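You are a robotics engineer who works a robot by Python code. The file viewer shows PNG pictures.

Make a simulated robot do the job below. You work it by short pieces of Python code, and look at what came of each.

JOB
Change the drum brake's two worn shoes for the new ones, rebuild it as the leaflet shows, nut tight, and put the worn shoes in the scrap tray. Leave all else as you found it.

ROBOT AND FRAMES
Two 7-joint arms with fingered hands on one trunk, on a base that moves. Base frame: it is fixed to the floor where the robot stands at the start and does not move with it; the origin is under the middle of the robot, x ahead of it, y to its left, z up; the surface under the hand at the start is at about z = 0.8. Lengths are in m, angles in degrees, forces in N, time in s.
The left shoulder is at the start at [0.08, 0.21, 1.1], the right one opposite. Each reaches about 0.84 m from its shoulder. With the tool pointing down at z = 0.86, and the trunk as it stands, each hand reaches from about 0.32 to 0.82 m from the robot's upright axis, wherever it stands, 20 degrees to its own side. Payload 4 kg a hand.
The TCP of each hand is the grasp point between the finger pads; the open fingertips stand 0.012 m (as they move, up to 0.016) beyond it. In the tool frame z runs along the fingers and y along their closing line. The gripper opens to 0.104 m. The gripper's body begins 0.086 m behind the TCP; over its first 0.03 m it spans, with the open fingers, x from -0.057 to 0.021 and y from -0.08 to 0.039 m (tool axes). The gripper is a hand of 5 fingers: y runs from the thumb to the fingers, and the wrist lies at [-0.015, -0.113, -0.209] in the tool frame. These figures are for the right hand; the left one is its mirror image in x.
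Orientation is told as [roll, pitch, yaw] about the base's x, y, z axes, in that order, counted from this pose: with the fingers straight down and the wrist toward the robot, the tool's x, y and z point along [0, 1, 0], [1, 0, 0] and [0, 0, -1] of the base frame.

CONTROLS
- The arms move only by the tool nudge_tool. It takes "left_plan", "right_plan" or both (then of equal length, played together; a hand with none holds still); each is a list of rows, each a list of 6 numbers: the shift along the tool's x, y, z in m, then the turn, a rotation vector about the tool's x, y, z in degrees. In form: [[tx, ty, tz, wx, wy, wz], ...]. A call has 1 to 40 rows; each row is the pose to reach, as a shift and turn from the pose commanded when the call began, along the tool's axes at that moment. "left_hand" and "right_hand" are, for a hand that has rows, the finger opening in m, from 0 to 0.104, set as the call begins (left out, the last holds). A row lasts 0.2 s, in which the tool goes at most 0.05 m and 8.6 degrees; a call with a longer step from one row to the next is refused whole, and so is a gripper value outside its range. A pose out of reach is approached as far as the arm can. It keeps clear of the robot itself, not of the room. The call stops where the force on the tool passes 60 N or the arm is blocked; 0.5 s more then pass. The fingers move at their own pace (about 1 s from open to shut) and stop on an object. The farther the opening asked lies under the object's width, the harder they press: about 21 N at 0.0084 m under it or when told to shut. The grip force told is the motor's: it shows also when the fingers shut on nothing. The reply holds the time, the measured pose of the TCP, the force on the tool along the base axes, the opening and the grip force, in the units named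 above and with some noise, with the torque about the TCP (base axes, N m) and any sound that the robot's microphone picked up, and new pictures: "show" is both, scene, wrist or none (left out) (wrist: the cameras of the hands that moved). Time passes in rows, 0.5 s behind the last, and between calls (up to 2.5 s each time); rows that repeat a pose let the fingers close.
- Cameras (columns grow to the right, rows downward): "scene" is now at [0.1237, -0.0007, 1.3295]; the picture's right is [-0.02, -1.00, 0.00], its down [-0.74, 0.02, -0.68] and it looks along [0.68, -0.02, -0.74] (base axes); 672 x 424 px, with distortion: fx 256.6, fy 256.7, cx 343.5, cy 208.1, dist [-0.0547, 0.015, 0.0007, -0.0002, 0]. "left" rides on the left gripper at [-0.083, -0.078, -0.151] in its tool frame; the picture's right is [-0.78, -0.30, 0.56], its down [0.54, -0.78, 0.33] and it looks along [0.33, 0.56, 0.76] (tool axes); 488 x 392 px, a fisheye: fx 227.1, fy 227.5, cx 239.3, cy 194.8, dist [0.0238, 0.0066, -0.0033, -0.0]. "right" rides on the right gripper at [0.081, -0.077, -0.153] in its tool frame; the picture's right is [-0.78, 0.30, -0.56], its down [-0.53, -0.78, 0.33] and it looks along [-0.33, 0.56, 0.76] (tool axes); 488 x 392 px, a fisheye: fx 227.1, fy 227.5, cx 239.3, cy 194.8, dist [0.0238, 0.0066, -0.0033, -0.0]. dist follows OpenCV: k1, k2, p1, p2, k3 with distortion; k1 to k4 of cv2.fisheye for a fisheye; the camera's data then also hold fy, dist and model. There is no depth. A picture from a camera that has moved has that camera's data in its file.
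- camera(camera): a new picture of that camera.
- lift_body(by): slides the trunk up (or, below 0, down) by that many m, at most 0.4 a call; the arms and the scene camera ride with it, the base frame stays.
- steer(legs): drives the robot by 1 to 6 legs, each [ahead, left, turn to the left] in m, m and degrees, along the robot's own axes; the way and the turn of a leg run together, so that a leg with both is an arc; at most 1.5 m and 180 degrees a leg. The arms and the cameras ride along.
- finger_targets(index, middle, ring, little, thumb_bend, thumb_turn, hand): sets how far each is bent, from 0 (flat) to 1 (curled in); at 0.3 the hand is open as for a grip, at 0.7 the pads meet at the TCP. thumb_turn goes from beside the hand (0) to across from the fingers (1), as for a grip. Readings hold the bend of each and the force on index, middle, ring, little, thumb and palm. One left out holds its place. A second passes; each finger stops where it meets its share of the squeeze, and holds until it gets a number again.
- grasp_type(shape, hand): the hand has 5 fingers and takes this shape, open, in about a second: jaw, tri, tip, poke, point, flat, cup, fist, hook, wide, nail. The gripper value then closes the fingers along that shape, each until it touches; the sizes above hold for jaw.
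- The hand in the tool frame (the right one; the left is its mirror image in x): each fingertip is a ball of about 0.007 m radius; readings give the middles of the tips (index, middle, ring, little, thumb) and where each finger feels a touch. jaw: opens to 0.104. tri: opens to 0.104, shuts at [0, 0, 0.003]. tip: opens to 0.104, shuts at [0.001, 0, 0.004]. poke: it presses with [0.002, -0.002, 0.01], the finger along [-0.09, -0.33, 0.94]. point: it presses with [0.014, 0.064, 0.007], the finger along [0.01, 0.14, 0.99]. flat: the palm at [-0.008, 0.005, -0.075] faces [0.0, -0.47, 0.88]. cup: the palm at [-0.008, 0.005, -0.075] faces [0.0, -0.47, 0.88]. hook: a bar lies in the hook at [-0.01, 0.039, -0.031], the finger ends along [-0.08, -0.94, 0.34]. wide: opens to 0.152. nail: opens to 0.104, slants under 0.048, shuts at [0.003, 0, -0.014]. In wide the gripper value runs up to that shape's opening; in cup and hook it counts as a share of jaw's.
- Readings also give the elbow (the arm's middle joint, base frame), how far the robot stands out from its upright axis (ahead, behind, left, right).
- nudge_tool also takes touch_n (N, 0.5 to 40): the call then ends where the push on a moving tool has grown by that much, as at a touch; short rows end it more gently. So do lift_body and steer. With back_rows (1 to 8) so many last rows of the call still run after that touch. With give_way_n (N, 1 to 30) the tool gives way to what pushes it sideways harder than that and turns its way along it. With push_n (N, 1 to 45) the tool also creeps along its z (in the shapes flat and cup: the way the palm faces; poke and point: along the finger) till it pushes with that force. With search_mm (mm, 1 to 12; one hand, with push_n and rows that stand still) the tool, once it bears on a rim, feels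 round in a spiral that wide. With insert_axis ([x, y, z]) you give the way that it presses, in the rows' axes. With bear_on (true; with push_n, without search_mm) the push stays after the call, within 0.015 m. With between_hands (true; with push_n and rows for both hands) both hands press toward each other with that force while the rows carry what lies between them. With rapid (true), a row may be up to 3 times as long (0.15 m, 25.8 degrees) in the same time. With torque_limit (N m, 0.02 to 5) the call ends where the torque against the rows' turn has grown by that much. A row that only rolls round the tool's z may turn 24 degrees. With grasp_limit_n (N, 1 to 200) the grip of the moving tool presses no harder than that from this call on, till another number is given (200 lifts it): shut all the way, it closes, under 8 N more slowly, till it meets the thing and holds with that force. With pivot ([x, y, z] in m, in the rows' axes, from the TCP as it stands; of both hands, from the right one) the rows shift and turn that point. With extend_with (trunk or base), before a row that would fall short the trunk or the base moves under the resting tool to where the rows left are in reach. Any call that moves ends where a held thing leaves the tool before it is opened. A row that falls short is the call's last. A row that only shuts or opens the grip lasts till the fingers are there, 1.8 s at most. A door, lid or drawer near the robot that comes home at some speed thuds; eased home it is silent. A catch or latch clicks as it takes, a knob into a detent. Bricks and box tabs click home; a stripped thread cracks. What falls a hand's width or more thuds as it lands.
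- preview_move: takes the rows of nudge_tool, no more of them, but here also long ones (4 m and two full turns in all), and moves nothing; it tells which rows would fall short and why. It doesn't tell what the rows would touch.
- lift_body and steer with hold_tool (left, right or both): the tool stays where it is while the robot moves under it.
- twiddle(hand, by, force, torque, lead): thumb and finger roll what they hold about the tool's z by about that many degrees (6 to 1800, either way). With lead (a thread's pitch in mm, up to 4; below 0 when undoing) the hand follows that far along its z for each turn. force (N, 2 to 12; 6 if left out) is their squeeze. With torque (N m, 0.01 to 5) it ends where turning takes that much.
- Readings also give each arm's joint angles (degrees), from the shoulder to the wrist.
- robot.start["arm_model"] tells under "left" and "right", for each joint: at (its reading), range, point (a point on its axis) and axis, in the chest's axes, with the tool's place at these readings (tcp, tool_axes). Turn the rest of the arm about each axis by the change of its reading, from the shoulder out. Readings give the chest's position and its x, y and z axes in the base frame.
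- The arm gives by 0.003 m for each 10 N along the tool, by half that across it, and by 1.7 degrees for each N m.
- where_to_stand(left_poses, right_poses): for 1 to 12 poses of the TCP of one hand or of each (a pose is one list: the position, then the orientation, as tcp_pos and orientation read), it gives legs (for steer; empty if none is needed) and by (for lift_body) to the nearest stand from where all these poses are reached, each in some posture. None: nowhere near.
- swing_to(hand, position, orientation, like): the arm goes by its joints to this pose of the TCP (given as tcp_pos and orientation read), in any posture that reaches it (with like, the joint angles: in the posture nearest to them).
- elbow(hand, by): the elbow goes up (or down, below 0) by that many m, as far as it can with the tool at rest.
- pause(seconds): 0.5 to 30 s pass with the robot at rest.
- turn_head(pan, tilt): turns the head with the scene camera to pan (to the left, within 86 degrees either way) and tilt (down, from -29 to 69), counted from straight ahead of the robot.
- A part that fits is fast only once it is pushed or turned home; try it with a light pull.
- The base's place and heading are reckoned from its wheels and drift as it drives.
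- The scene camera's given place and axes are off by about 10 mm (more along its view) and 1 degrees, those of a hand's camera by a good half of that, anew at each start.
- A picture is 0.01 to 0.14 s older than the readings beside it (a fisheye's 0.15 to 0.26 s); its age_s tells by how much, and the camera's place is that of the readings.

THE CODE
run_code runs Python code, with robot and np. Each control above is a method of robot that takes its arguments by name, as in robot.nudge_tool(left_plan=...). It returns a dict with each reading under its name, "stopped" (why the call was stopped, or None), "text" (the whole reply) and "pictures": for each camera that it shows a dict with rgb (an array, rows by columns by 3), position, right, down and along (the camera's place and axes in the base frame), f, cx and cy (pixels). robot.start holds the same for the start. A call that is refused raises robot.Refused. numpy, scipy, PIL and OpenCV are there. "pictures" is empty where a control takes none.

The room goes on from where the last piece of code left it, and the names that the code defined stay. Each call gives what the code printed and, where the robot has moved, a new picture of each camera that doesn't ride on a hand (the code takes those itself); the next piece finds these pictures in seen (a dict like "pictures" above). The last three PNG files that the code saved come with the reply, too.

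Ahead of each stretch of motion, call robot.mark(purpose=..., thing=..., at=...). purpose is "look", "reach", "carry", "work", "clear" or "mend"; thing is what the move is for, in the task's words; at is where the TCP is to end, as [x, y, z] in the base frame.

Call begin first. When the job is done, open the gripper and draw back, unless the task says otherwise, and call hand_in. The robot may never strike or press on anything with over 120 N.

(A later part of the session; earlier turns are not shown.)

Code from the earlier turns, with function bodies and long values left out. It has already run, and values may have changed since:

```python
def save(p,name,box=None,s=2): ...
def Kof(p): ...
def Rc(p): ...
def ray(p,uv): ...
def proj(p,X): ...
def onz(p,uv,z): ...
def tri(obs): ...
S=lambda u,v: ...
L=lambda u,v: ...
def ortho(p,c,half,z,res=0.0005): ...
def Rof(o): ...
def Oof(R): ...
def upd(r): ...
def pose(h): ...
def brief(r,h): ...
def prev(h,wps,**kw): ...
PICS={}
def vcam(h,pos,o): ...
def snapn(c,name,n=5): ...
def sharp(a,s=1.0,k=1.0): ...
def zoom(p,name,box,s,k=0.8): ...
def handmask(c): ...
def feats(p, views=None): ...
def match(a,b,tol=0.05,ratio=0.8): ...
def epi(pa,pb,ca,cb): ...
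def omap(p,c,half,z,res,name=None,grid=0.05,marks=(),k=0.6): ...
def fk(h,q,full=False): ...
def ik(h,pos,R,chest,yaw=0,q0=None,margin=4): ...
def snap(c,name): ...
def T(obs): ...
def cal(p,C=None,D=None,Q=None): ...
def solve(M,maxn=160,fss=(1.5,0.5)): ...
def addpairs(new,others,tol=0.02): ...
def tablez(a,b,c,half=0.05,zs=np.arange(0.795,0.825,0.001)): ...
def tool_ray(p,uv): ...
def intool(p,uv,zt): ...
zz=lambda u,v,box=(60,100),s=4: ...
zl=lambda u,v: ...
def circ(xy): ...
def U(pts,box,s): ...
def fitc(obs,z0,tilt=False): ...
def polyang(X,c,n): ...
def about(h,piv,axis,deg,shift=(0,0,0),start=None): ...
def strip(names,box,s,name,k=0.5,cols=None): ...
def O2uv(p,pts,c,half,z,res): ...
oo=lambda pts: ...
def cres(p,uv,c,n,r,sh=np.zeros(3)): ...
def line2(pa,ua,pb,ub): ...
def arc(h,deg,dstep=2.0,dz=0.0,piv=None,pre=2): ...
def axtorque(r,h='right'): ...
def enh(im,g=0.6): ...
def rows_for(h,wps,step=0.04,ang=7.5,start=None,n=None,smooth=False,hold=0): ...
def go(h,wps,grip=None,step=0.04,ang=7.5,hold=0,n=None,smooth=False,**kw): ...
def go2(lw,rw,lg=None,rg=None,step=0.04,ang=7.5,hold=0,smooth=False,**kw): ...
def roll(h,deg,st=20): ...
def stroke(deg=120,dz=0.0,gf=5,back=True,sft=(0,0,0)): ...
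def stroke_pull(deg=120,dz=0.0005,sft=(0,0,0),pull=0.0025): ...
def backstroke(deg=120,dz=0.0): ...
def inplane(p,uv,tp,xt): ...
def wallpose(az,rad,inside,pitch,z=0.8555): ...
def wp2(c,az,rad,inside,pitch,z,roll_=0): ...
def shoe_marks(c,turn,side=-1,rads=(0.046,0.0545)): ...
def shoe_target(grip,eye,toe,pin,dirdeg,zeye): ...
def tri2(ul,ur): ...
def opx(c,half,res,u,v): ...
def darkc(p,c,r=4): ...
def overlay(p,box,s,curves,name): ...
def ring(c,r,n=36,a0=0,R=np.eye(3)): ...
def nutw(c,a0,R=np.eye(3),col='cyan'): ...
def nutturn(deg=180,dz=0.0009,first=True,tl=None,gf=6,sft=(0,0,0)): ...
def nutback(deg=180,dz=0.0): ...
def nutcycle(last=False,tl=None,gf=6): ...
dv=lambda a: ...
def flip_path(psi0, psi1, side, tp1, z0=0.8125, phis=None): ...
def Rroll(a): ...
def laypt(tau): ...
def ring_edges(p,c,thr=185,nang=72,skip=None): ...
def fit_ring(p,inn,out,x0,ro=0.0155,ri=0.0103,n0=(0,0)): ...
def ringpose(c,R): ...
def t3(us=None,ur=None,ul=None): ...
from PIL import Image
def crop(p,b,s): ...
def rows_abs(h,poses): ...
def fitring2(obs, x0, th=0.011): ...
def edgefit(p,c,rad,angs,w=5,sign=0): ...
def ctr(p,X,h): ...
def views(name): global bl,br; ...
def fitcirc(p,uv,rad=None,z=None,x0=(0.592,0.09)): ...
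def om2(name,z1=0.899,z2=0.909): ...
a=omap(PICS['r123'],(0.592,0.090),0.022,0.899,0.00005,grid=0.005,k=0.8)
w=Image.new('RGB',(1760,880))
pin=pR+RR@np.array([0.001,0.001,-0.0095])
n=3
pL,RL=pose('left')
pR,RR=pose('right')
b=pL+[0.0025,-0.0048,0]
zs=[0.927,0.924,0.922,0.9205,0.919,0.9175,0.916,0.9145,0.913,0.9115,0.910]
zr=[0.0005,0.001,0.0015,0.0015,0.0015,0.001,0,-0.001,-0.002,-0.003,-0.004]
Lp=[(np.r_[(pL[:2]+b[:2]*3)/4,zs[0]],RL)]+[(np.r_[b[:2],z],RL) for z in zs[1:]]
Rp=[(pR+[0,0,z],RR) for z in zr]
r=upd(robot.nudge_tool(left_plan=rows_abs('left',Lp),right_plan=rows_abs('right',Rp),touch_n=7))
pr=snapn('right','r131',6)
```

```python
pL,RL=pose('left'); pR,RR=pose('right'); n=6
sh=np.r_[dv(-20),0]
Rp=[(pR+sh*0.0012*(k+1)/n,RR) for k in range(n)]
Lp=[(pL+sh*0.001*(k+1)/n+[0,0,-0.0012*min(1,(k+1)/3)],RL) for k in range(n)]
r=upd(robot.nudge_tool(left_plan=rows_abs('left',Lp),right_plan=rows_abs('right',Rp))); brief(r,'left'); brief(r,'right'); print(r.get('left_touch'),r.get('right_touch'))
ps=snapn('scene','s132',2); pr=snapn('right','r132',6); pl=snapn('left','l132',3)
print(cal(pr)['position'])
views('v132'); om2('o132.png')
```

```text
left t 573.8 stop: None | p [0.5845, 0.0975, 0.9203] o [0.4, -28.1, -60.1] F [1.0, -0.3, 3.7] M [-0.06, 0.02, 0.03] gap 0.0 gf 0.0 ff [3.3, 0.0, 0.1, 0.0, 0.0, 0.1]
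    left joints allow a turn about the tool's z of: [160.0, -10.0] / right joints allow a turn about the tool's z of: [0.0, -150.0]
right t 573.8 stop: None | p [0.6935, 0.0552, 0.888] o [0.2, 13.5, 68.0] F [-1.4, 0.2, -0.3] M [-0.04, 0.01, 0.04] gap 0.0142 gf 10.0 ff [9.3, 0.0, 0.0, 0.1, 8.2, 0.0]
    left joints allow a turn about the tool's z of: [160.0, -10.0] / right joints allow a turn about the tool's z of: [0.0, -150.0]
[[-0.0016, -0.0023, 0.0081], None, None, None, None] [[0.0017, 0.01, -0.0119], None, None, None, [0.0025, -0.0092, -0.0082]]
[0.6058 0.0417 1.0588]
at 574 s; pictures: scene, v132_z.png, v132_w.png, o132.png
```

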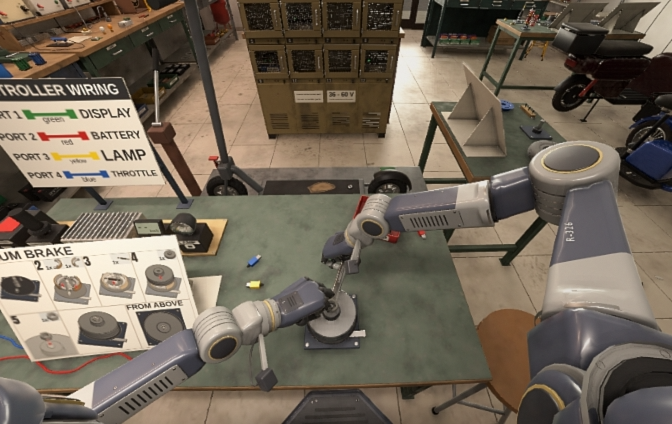

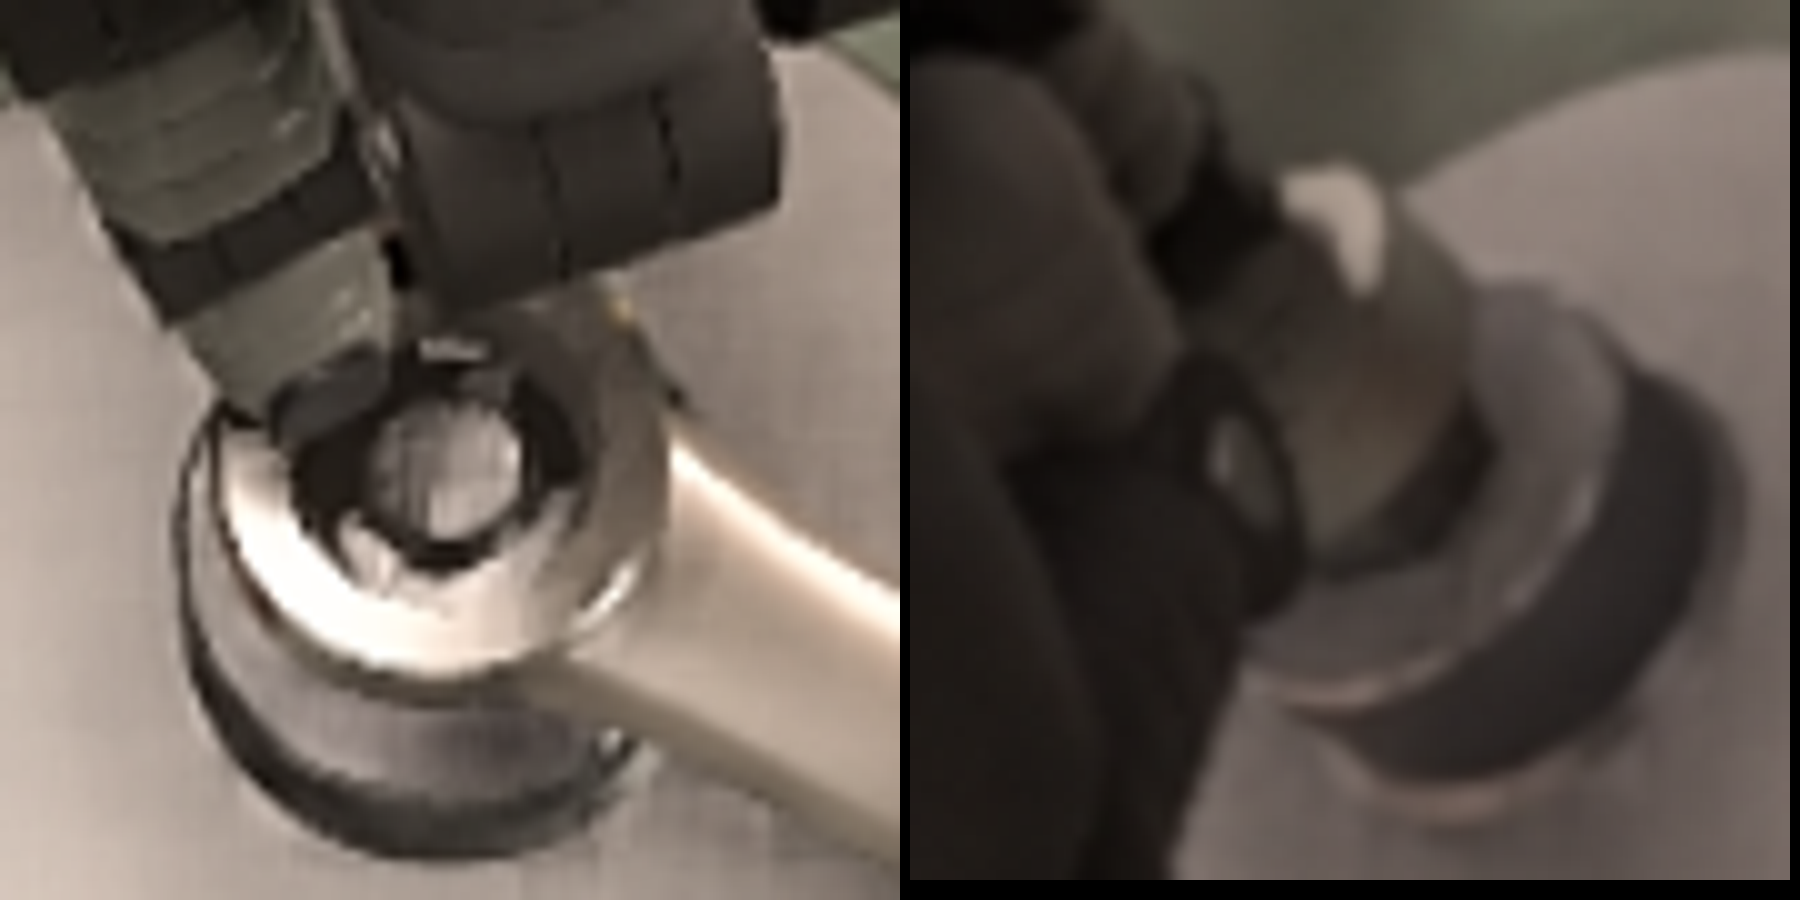

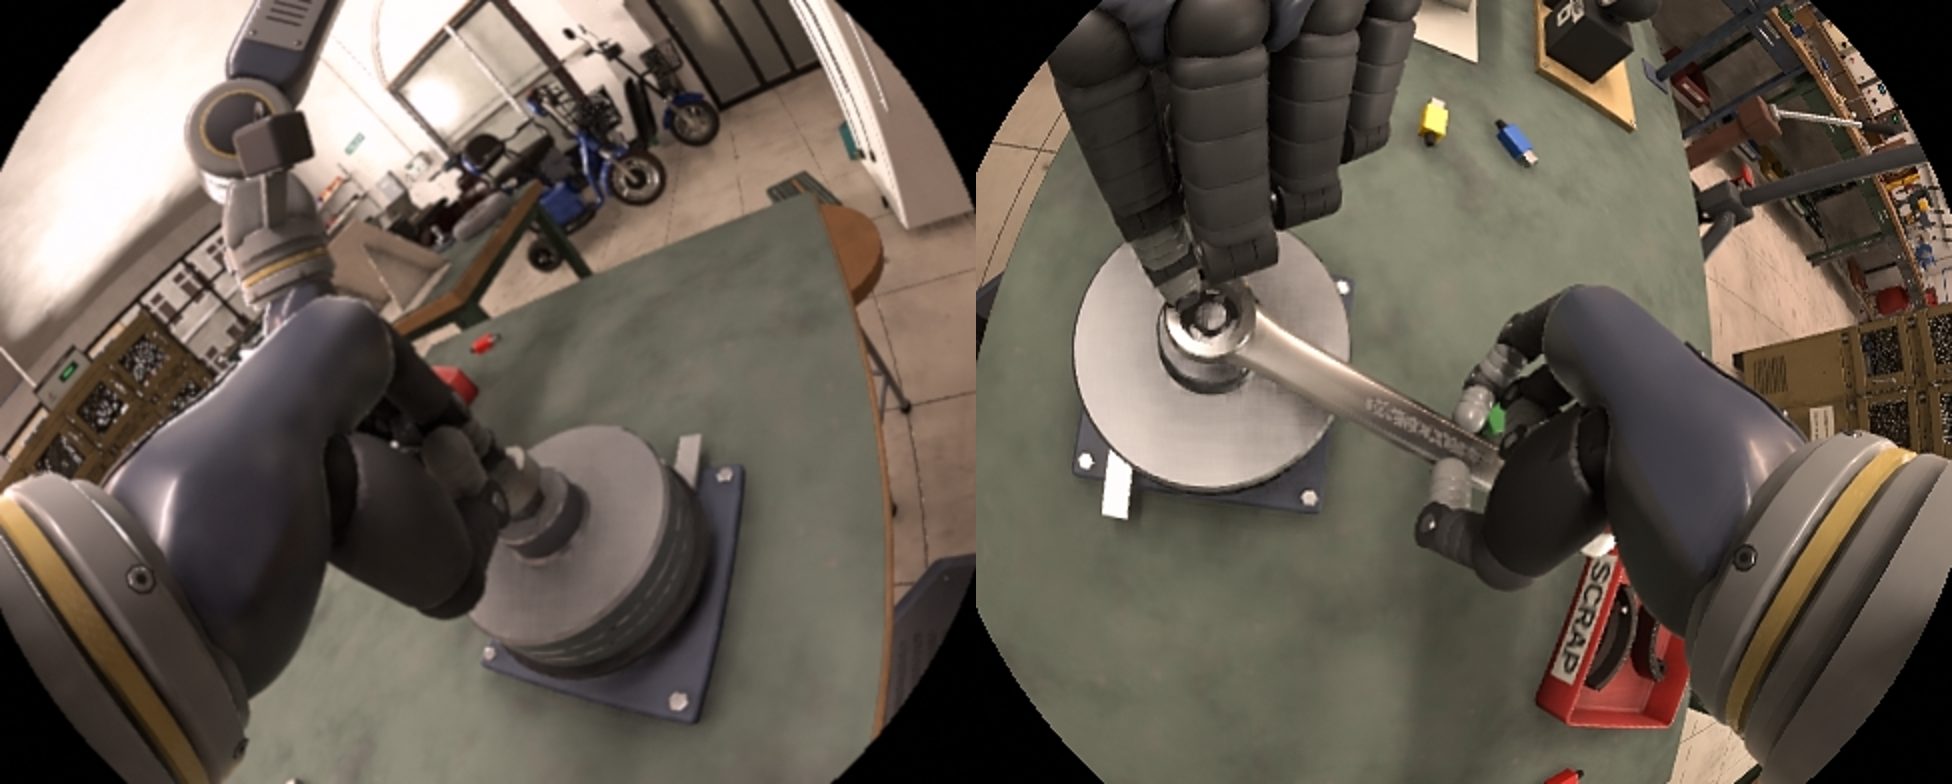

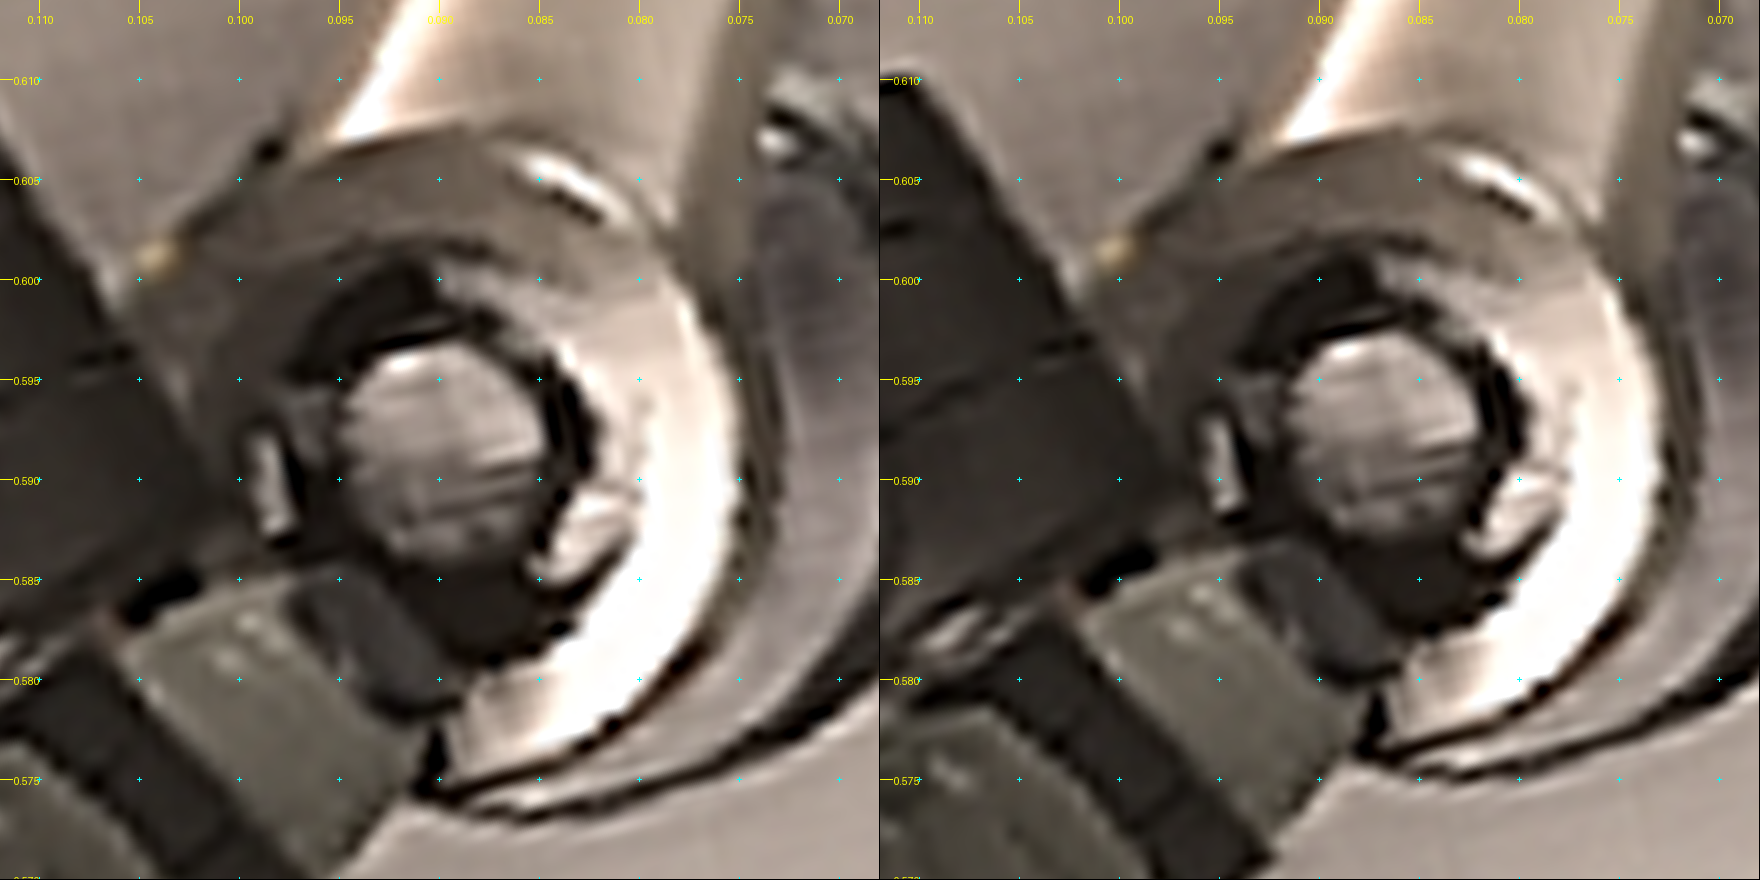

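```python
pL,RL=pose('left'); pR,RR=pose('right')
N=22; off=[]
for k in range(1,N+1):
    a=np.radians(70+45*k); rr=0.0004+0.0007*k/N
    off.append(np.array([rr*np.cos(a),rr*np.sin(a),0]))
off+=[off[-1]*0.5,np.zeros(3)]
Rp=[(pR+o+[0,0,0.0005],RR) for o in off]; Lp=[(pL+o+[0,0,-0.0004],RL) for o in off]
r=upd(robot.nudge_tool(left_plan=rows_abs('left',Lp),right_plan=rows_abs('right',Rp))); brief(r,'left'); brief(r,'right'); print(r.get('left_touch'),r.get('right_touch'))
ps=snapn('scene','s133',2); pr=snapn('right','r133',6); pl=snapn('left','l133',3)
print(cal(pr)['position'])
views('v133'); om2('o133.png')
```

```text
left t 579.1 stop: None | p [0.5838, 0.0981, 0.9209] o [0.3, -28.1, -60.1] F [-0.1, 0.0, 1.8] M [-0.02, -0.02, 0.0] gap 0.0 gf 0.0 ff [2.6, 0.0, 0.0, 0.0, 0.1, 0.1]
    left joints allow a turn about the tool's z of: [160.0, -10.0] / right joints allow a turn about the tool's z of: [0.0, -150.0]
right t 579.1 stop: None | p [0.6967, 0.0532, 0.8901] o [0.2, 13.5, 68.0] F [0.4, -0.5, -2.1] M [0.0, -0.01, -0.01] gap 0.0141 gf 10.1 ff [9.1, 0.1, 0.1, 0.0, 7.8, 0.0]
    left joints allow a turn about the tool's z of: [160.0, -10.0] / right joints allow a turn about the tool's z of: [0.0, -150.0]
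[[-0.0019, -0.0003, 0.0076], None, None, None, None] [[0.0012, 0.0099, -0.0118], None, None, None, [0.0006, -0.0082, -0.0068]]
[0.6066 0.042  1.0608]
at 579 s; pictures: scene, v133_z.png, v133_w.png, o133.png
```

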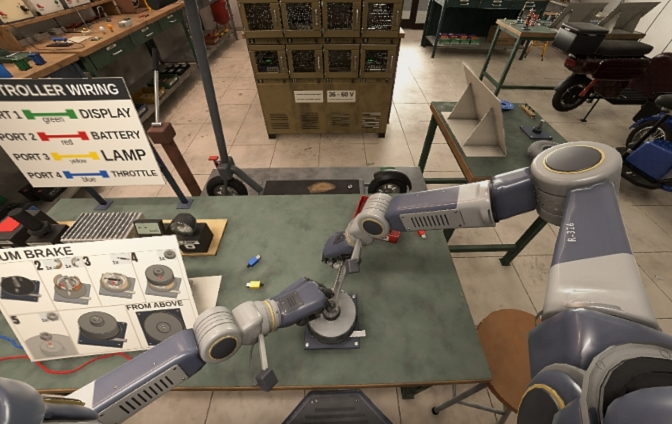

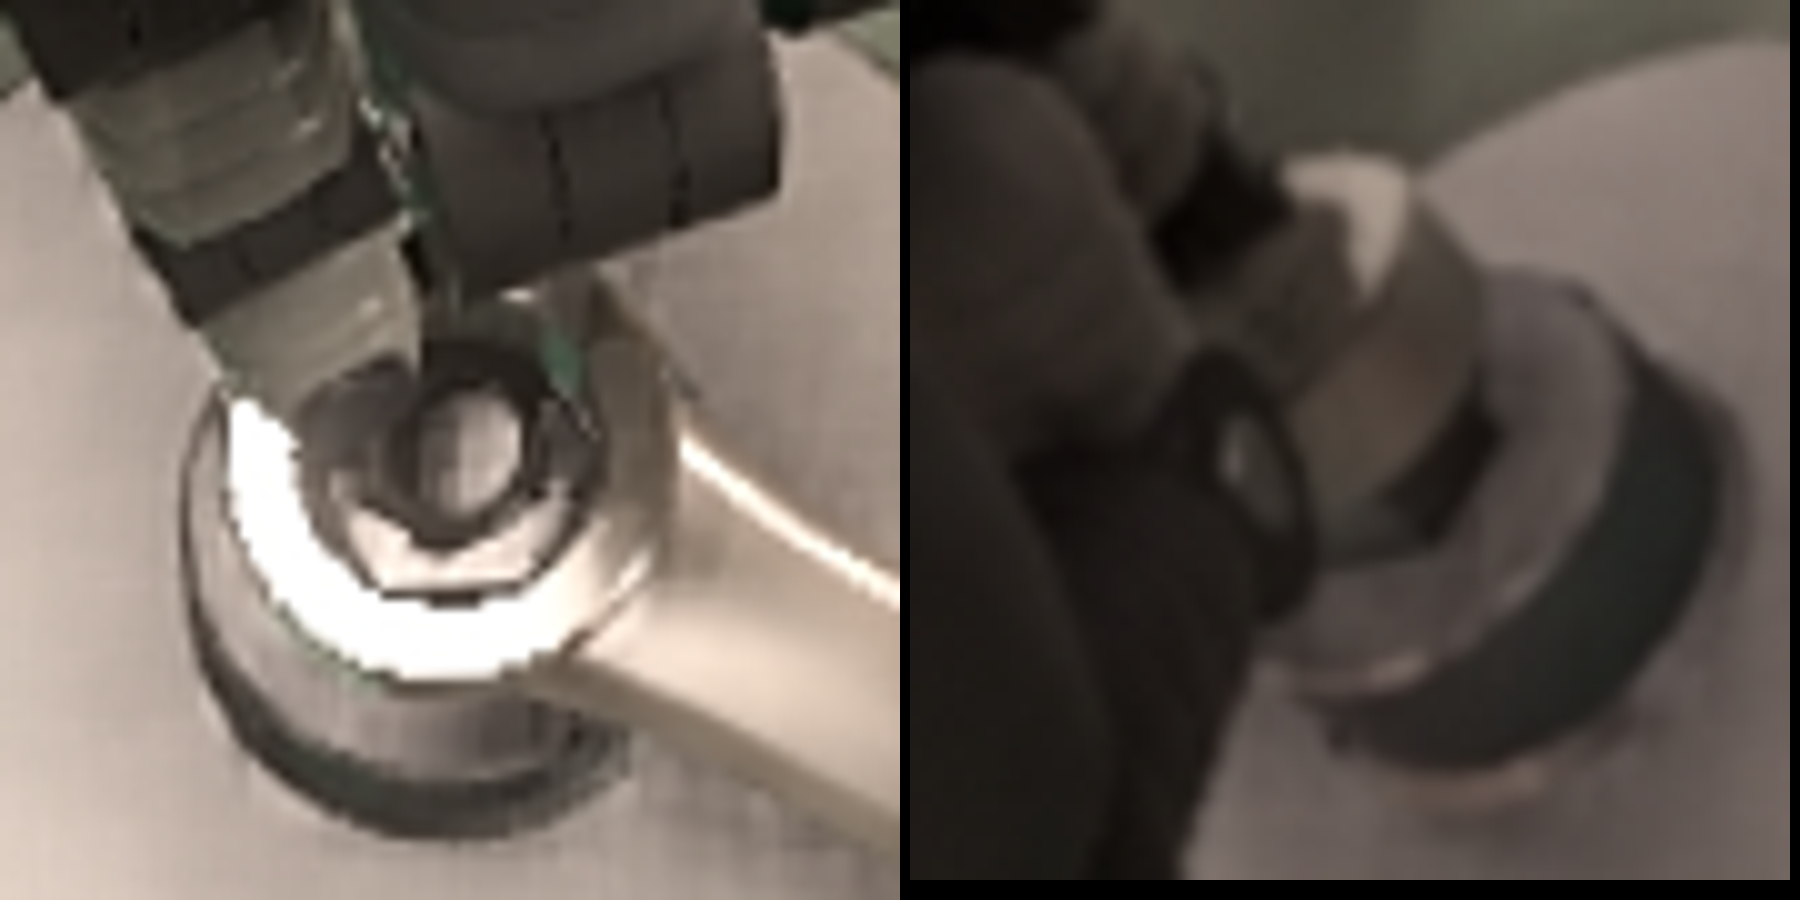

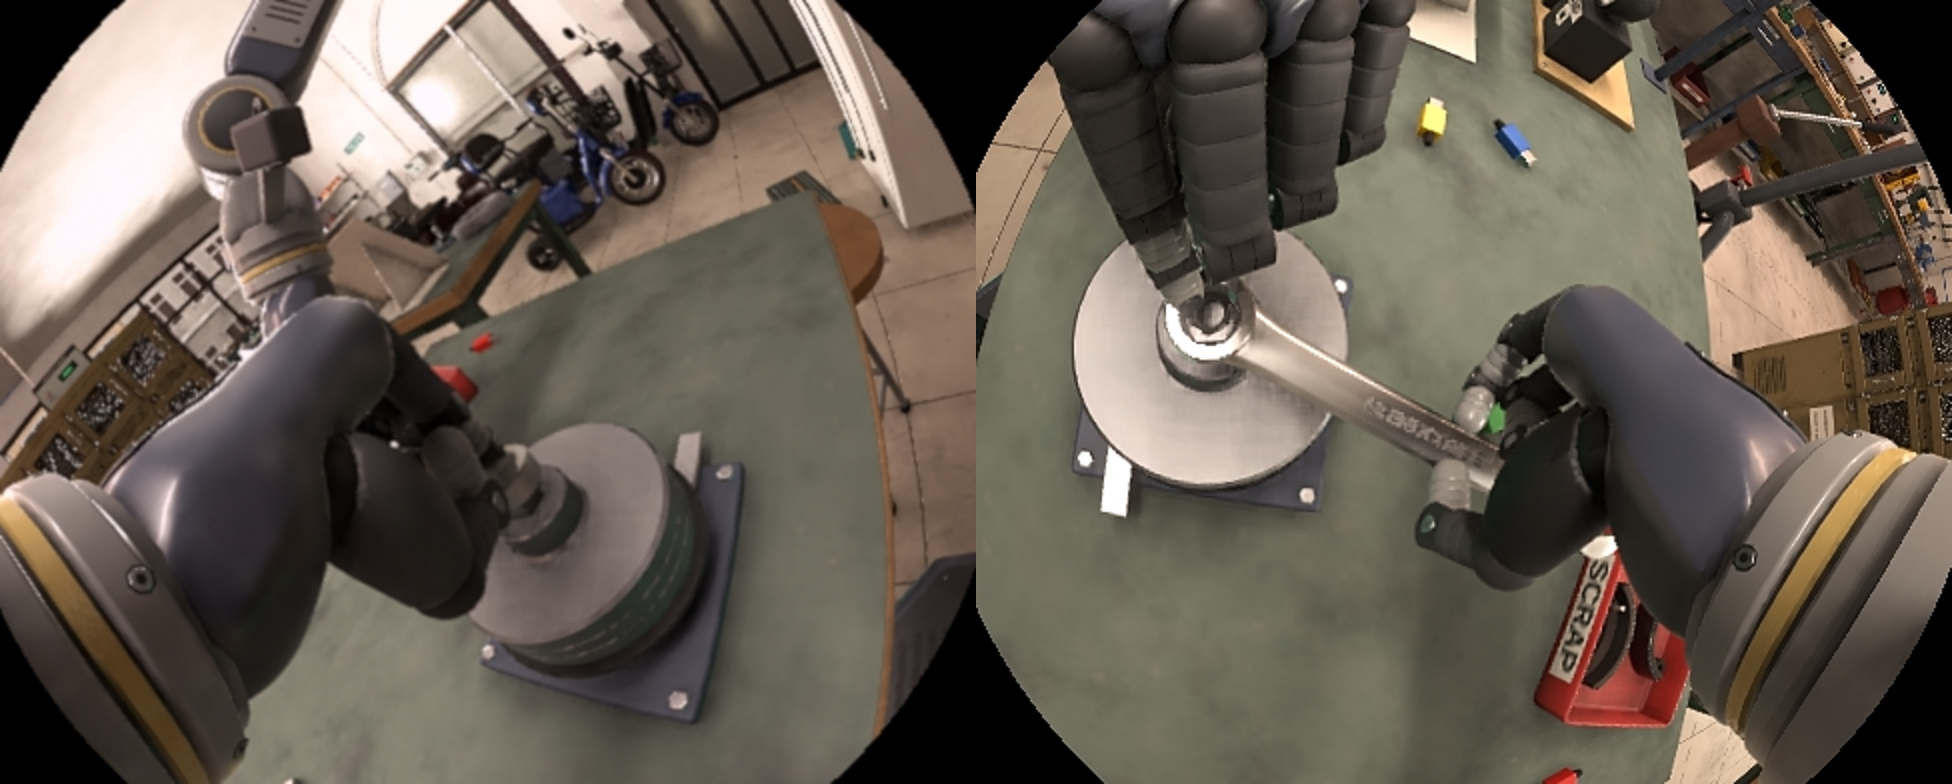

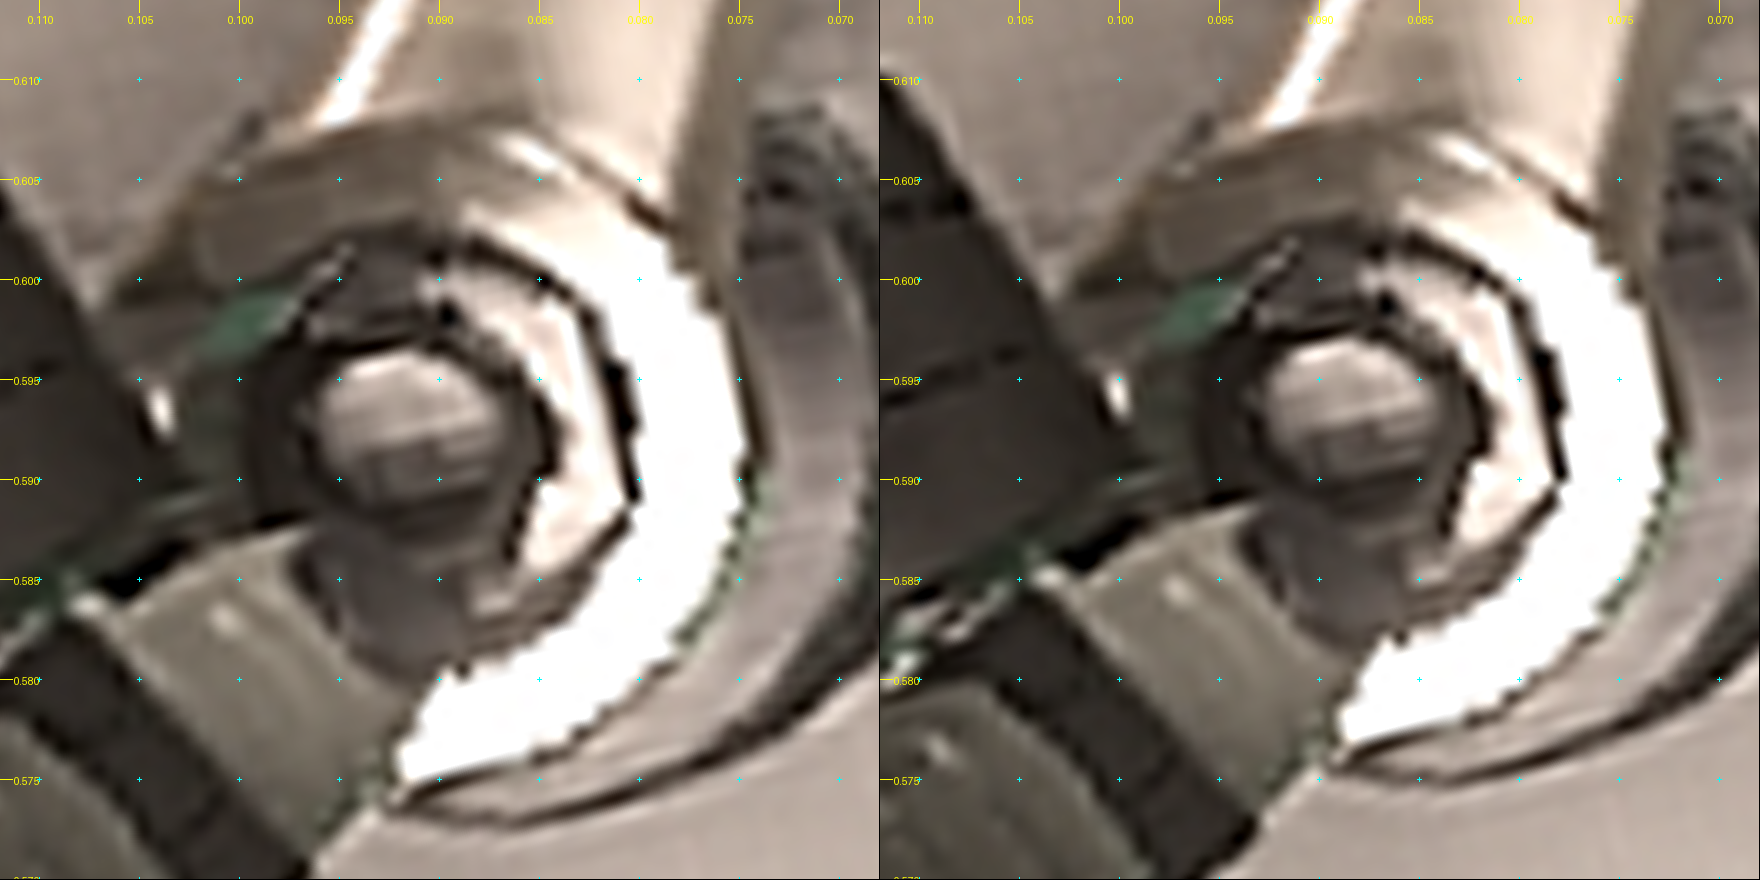

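```python
pL,RL=pose('left'); pR,RR=pose('right'); pin=pR+RR@np.array([0.001,0.001,-0.0095]); ax=np.r_[-dv(-19.5),0]
n=8; Rp=[];Lp=[]
for k in range(1,n+1):
    f=min(1,k/5); g=max(0,(k-3)/5)
    p1,R1=about('right',pin,(0,0,1),-0.7*f,shift=np.r_[dv(71)*0.0008*f,0],start=(pR,RR))
    Rp.append(about('right',pin,ax,3*g,start=(p1,R1)))
    Lp.append((pL+np.r_[dv(85)*0.003*k/n,-0.0008*f],RL))
r=upd(robot.nudge_tool(left_plan=rows_abs('left',Lp),right_plan=rows_abs('right',Rp))); brief(r,'left'); brief(r,'right'); print(r.get('left_touch'),r.get('right_touch'))
ps=snapn('scene','s134',2); pr=snapn('right','r134',6); pl=snapn('left','l134',3)
print(cal(pr)['position'])
views('v134'); om2('o134.png')
```

```text
left t 580.9 stop: None | p [0.5837, 0.1004, 0.9197] o [0.4, -28.2, -60.1] F [0.2, -0.9, 3.3] M [-0.01, 0.02, -0.01] gap 0.0 gf 0.0 ff [3.3, 0.1, 0.0, 0.0, 0.0, 0.0]
    left joints allow a turn about the tool's z of: [160.0, -10.0] / right joints allow a turn about the tool's z of: [0.0, -120.0]
right t 580.9 stop: None | p [0.6956, 0.0539, 0.891] o [-0.1, 16.3, 67.5] F [1.2, -0.6, -1.0] M [-0.01, 0.02, -0.02] gap 0.0141 gf 9.9 ff [9.1, 0.0, 0.0, 0.1, 8.0, 0.1]
    left joints allow a turn about the tool's z of: [160.0, -10.0] / right joints allow a turn about the tool's z of: [0.0, -120.0]
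[[-0.0019, 0.0006, 0.0085], None, None, None, None] [[0.0022, 0.0098, -0.0121], None, None, None, [0.0036, -0.0081, -0.0073]]
[0.6096 0.0509 1.0612]
at 581 s; pictures: scene, v134_z.png, v134_w.png, o134.png
```

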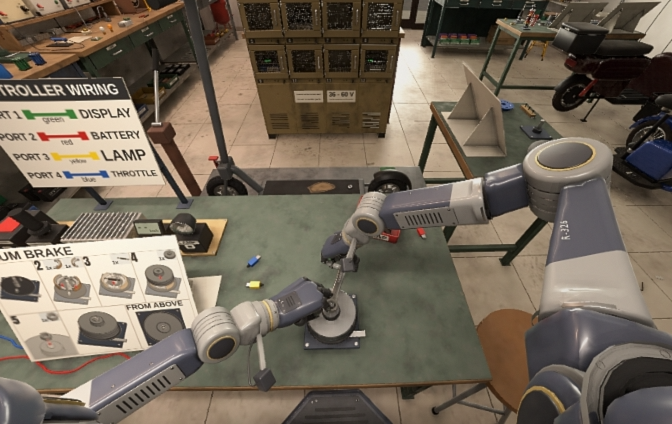

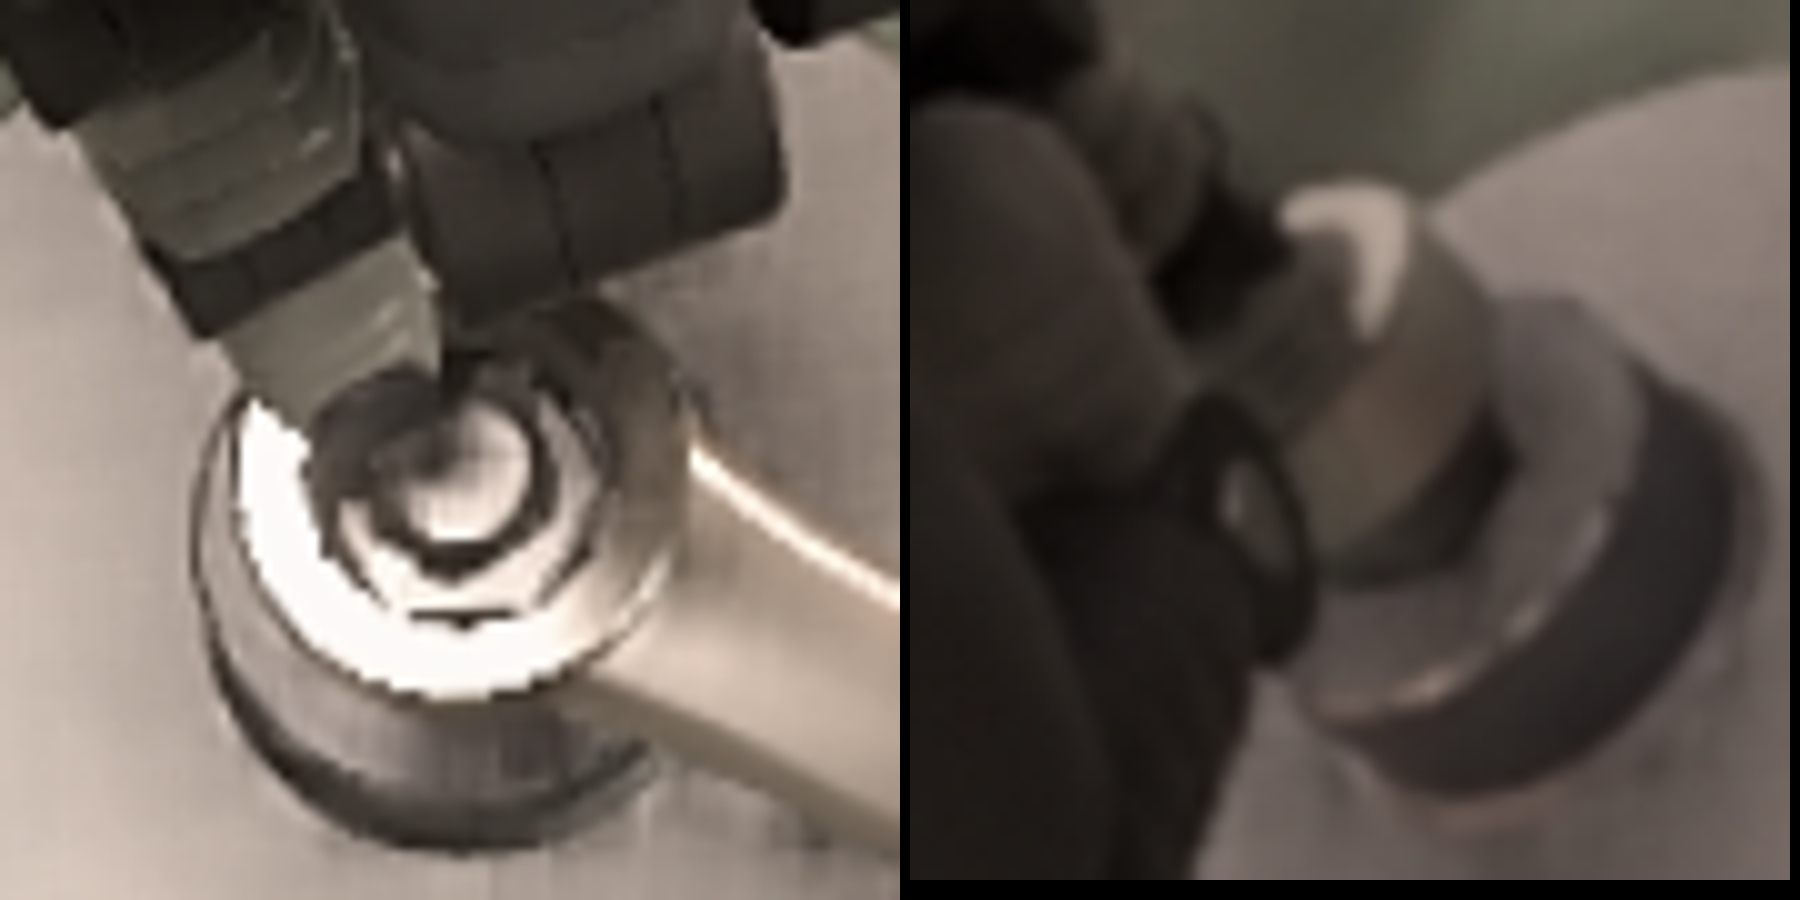

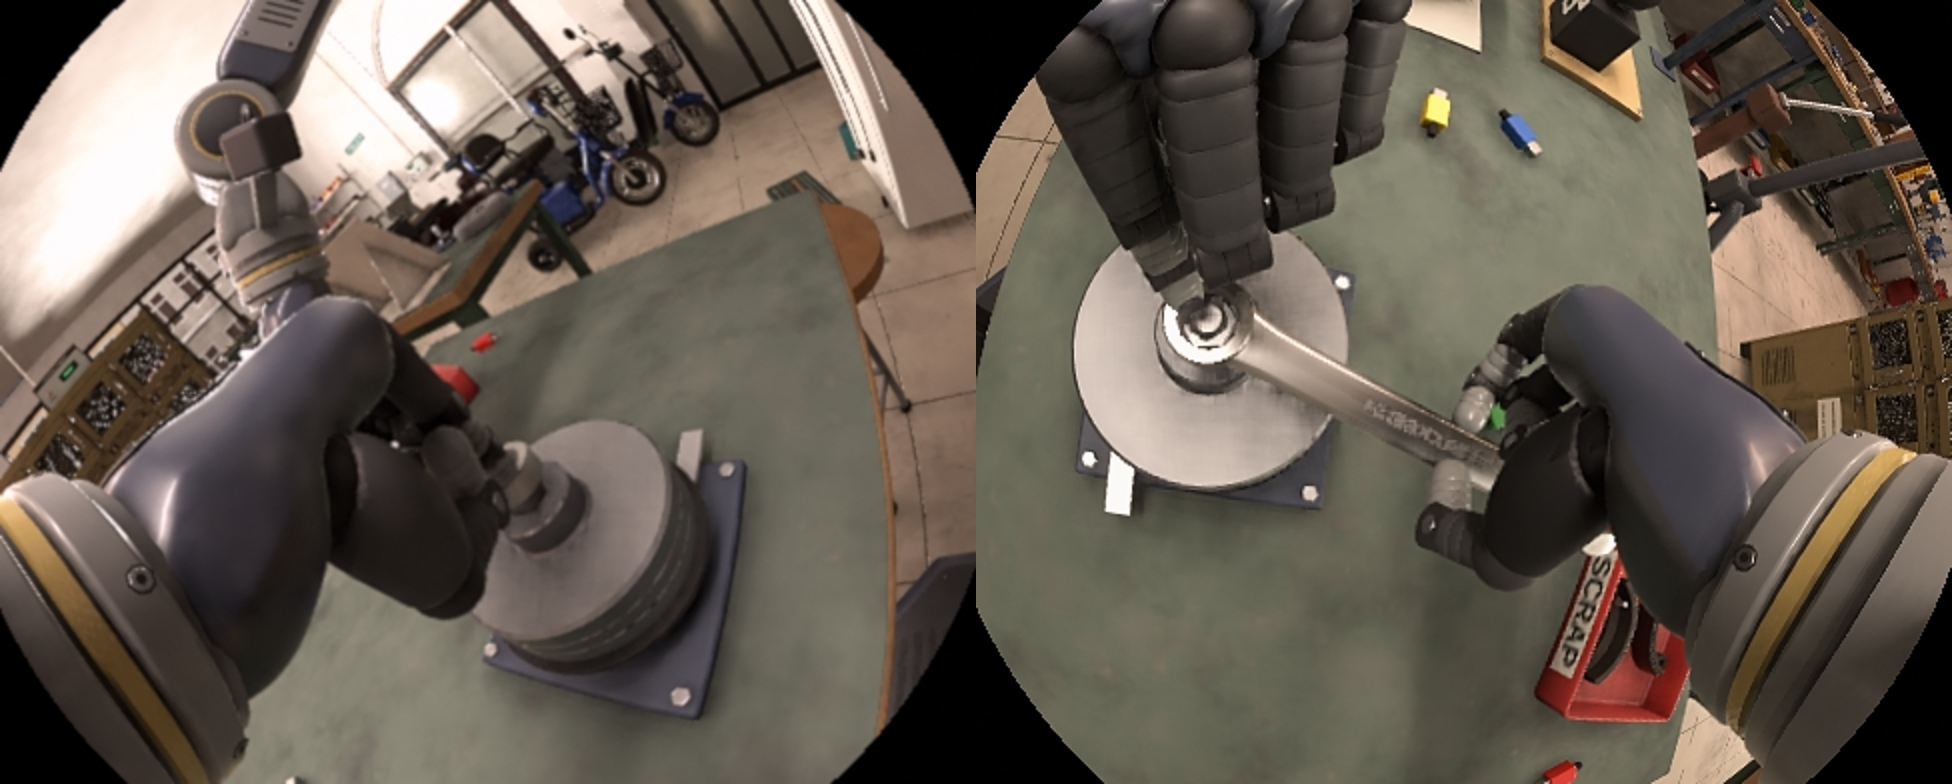

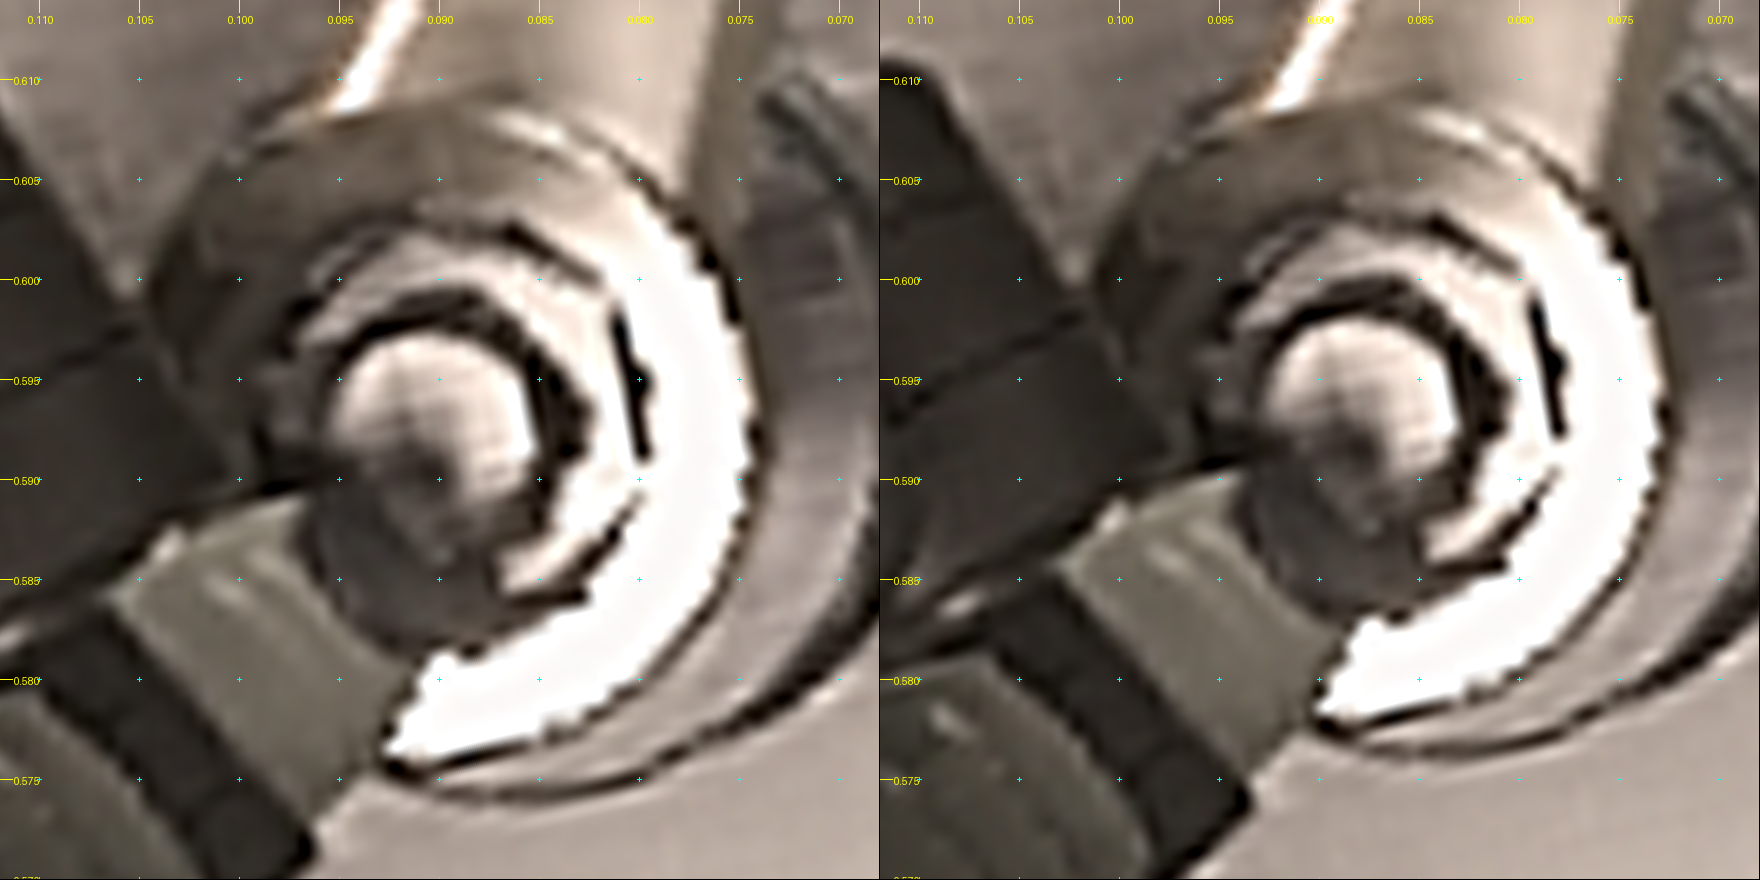

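```python
pL,RL=pose('left'); pR,RR=pose('right'); n=8
sh=np.r_[-dv(-20),0]
Rp=[(pR+sh*0.0016*(k+1)/n,RR) for k in range(n)]
Lp=[(pL+sh*0.0016*(k+1)/n+np.r_[dv(71)*0.0006*(k+1)/n,-0.001*min(1,(k+1)/4)],RL) for k in range(n)]
r=upd(robot.nudge_tool(left_plan=rows_abs('left',Lp),right_plan=rows_abs('right',Rp))); brief(r,'left'); brief(r,'right'); print(r.get('left_touch'),r.get('right_touch'))
ps=snapn('scene','s135',2); pr=snapn('right','r135',6); pl=snapn('left','l135',3)
print(cal(pr)['position'])
views('v135'); om2('o135.png')
```

```text
left t 582.8 stop: None | p [0.5838, 0.1018, 0.92] o [0.4, -28.0, -60.6] F [0.8, -1.2, 5.3] M [-0.05, -0.03, 0.0] gap 0.0 gf 0.0 ff [5.3, 0.0, 0.0, 0.0, 0.0, 0.1]
    left joints allow a turn about the tool's z of: [160.0, -10.0] / right joints allow a turn about the tool's z of: [0.0, -140.0]
right t 582.8 stop: None | p [0.6948, 0.0536, 0.8916] o [-0.1, 16.3, 67.4] F [3.2, -0.6, -0.2] M [-0.01, -0.01, 0.0] gap 0.0141 gf 10.1 ff [9.0, 0.0, 0.0, 0.0, 8.0, 0.0]
    left joints allow a turn about the tool's z of: [160.0, -10.0] / right joints allow a turn about the tool's z of: [0.0, -140.0]
[[-0.0025, 0.0006, 0.0084], None, None, None, None] [[0.0018, 0.0098, -0.0125], None, None, None, [0.0011, -0.0091, -0.0074]]
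[0.6077 0.0513 1.0631]
at 583 s; pictures: scene, v135_z.png, v135_w.png, o135.png
```

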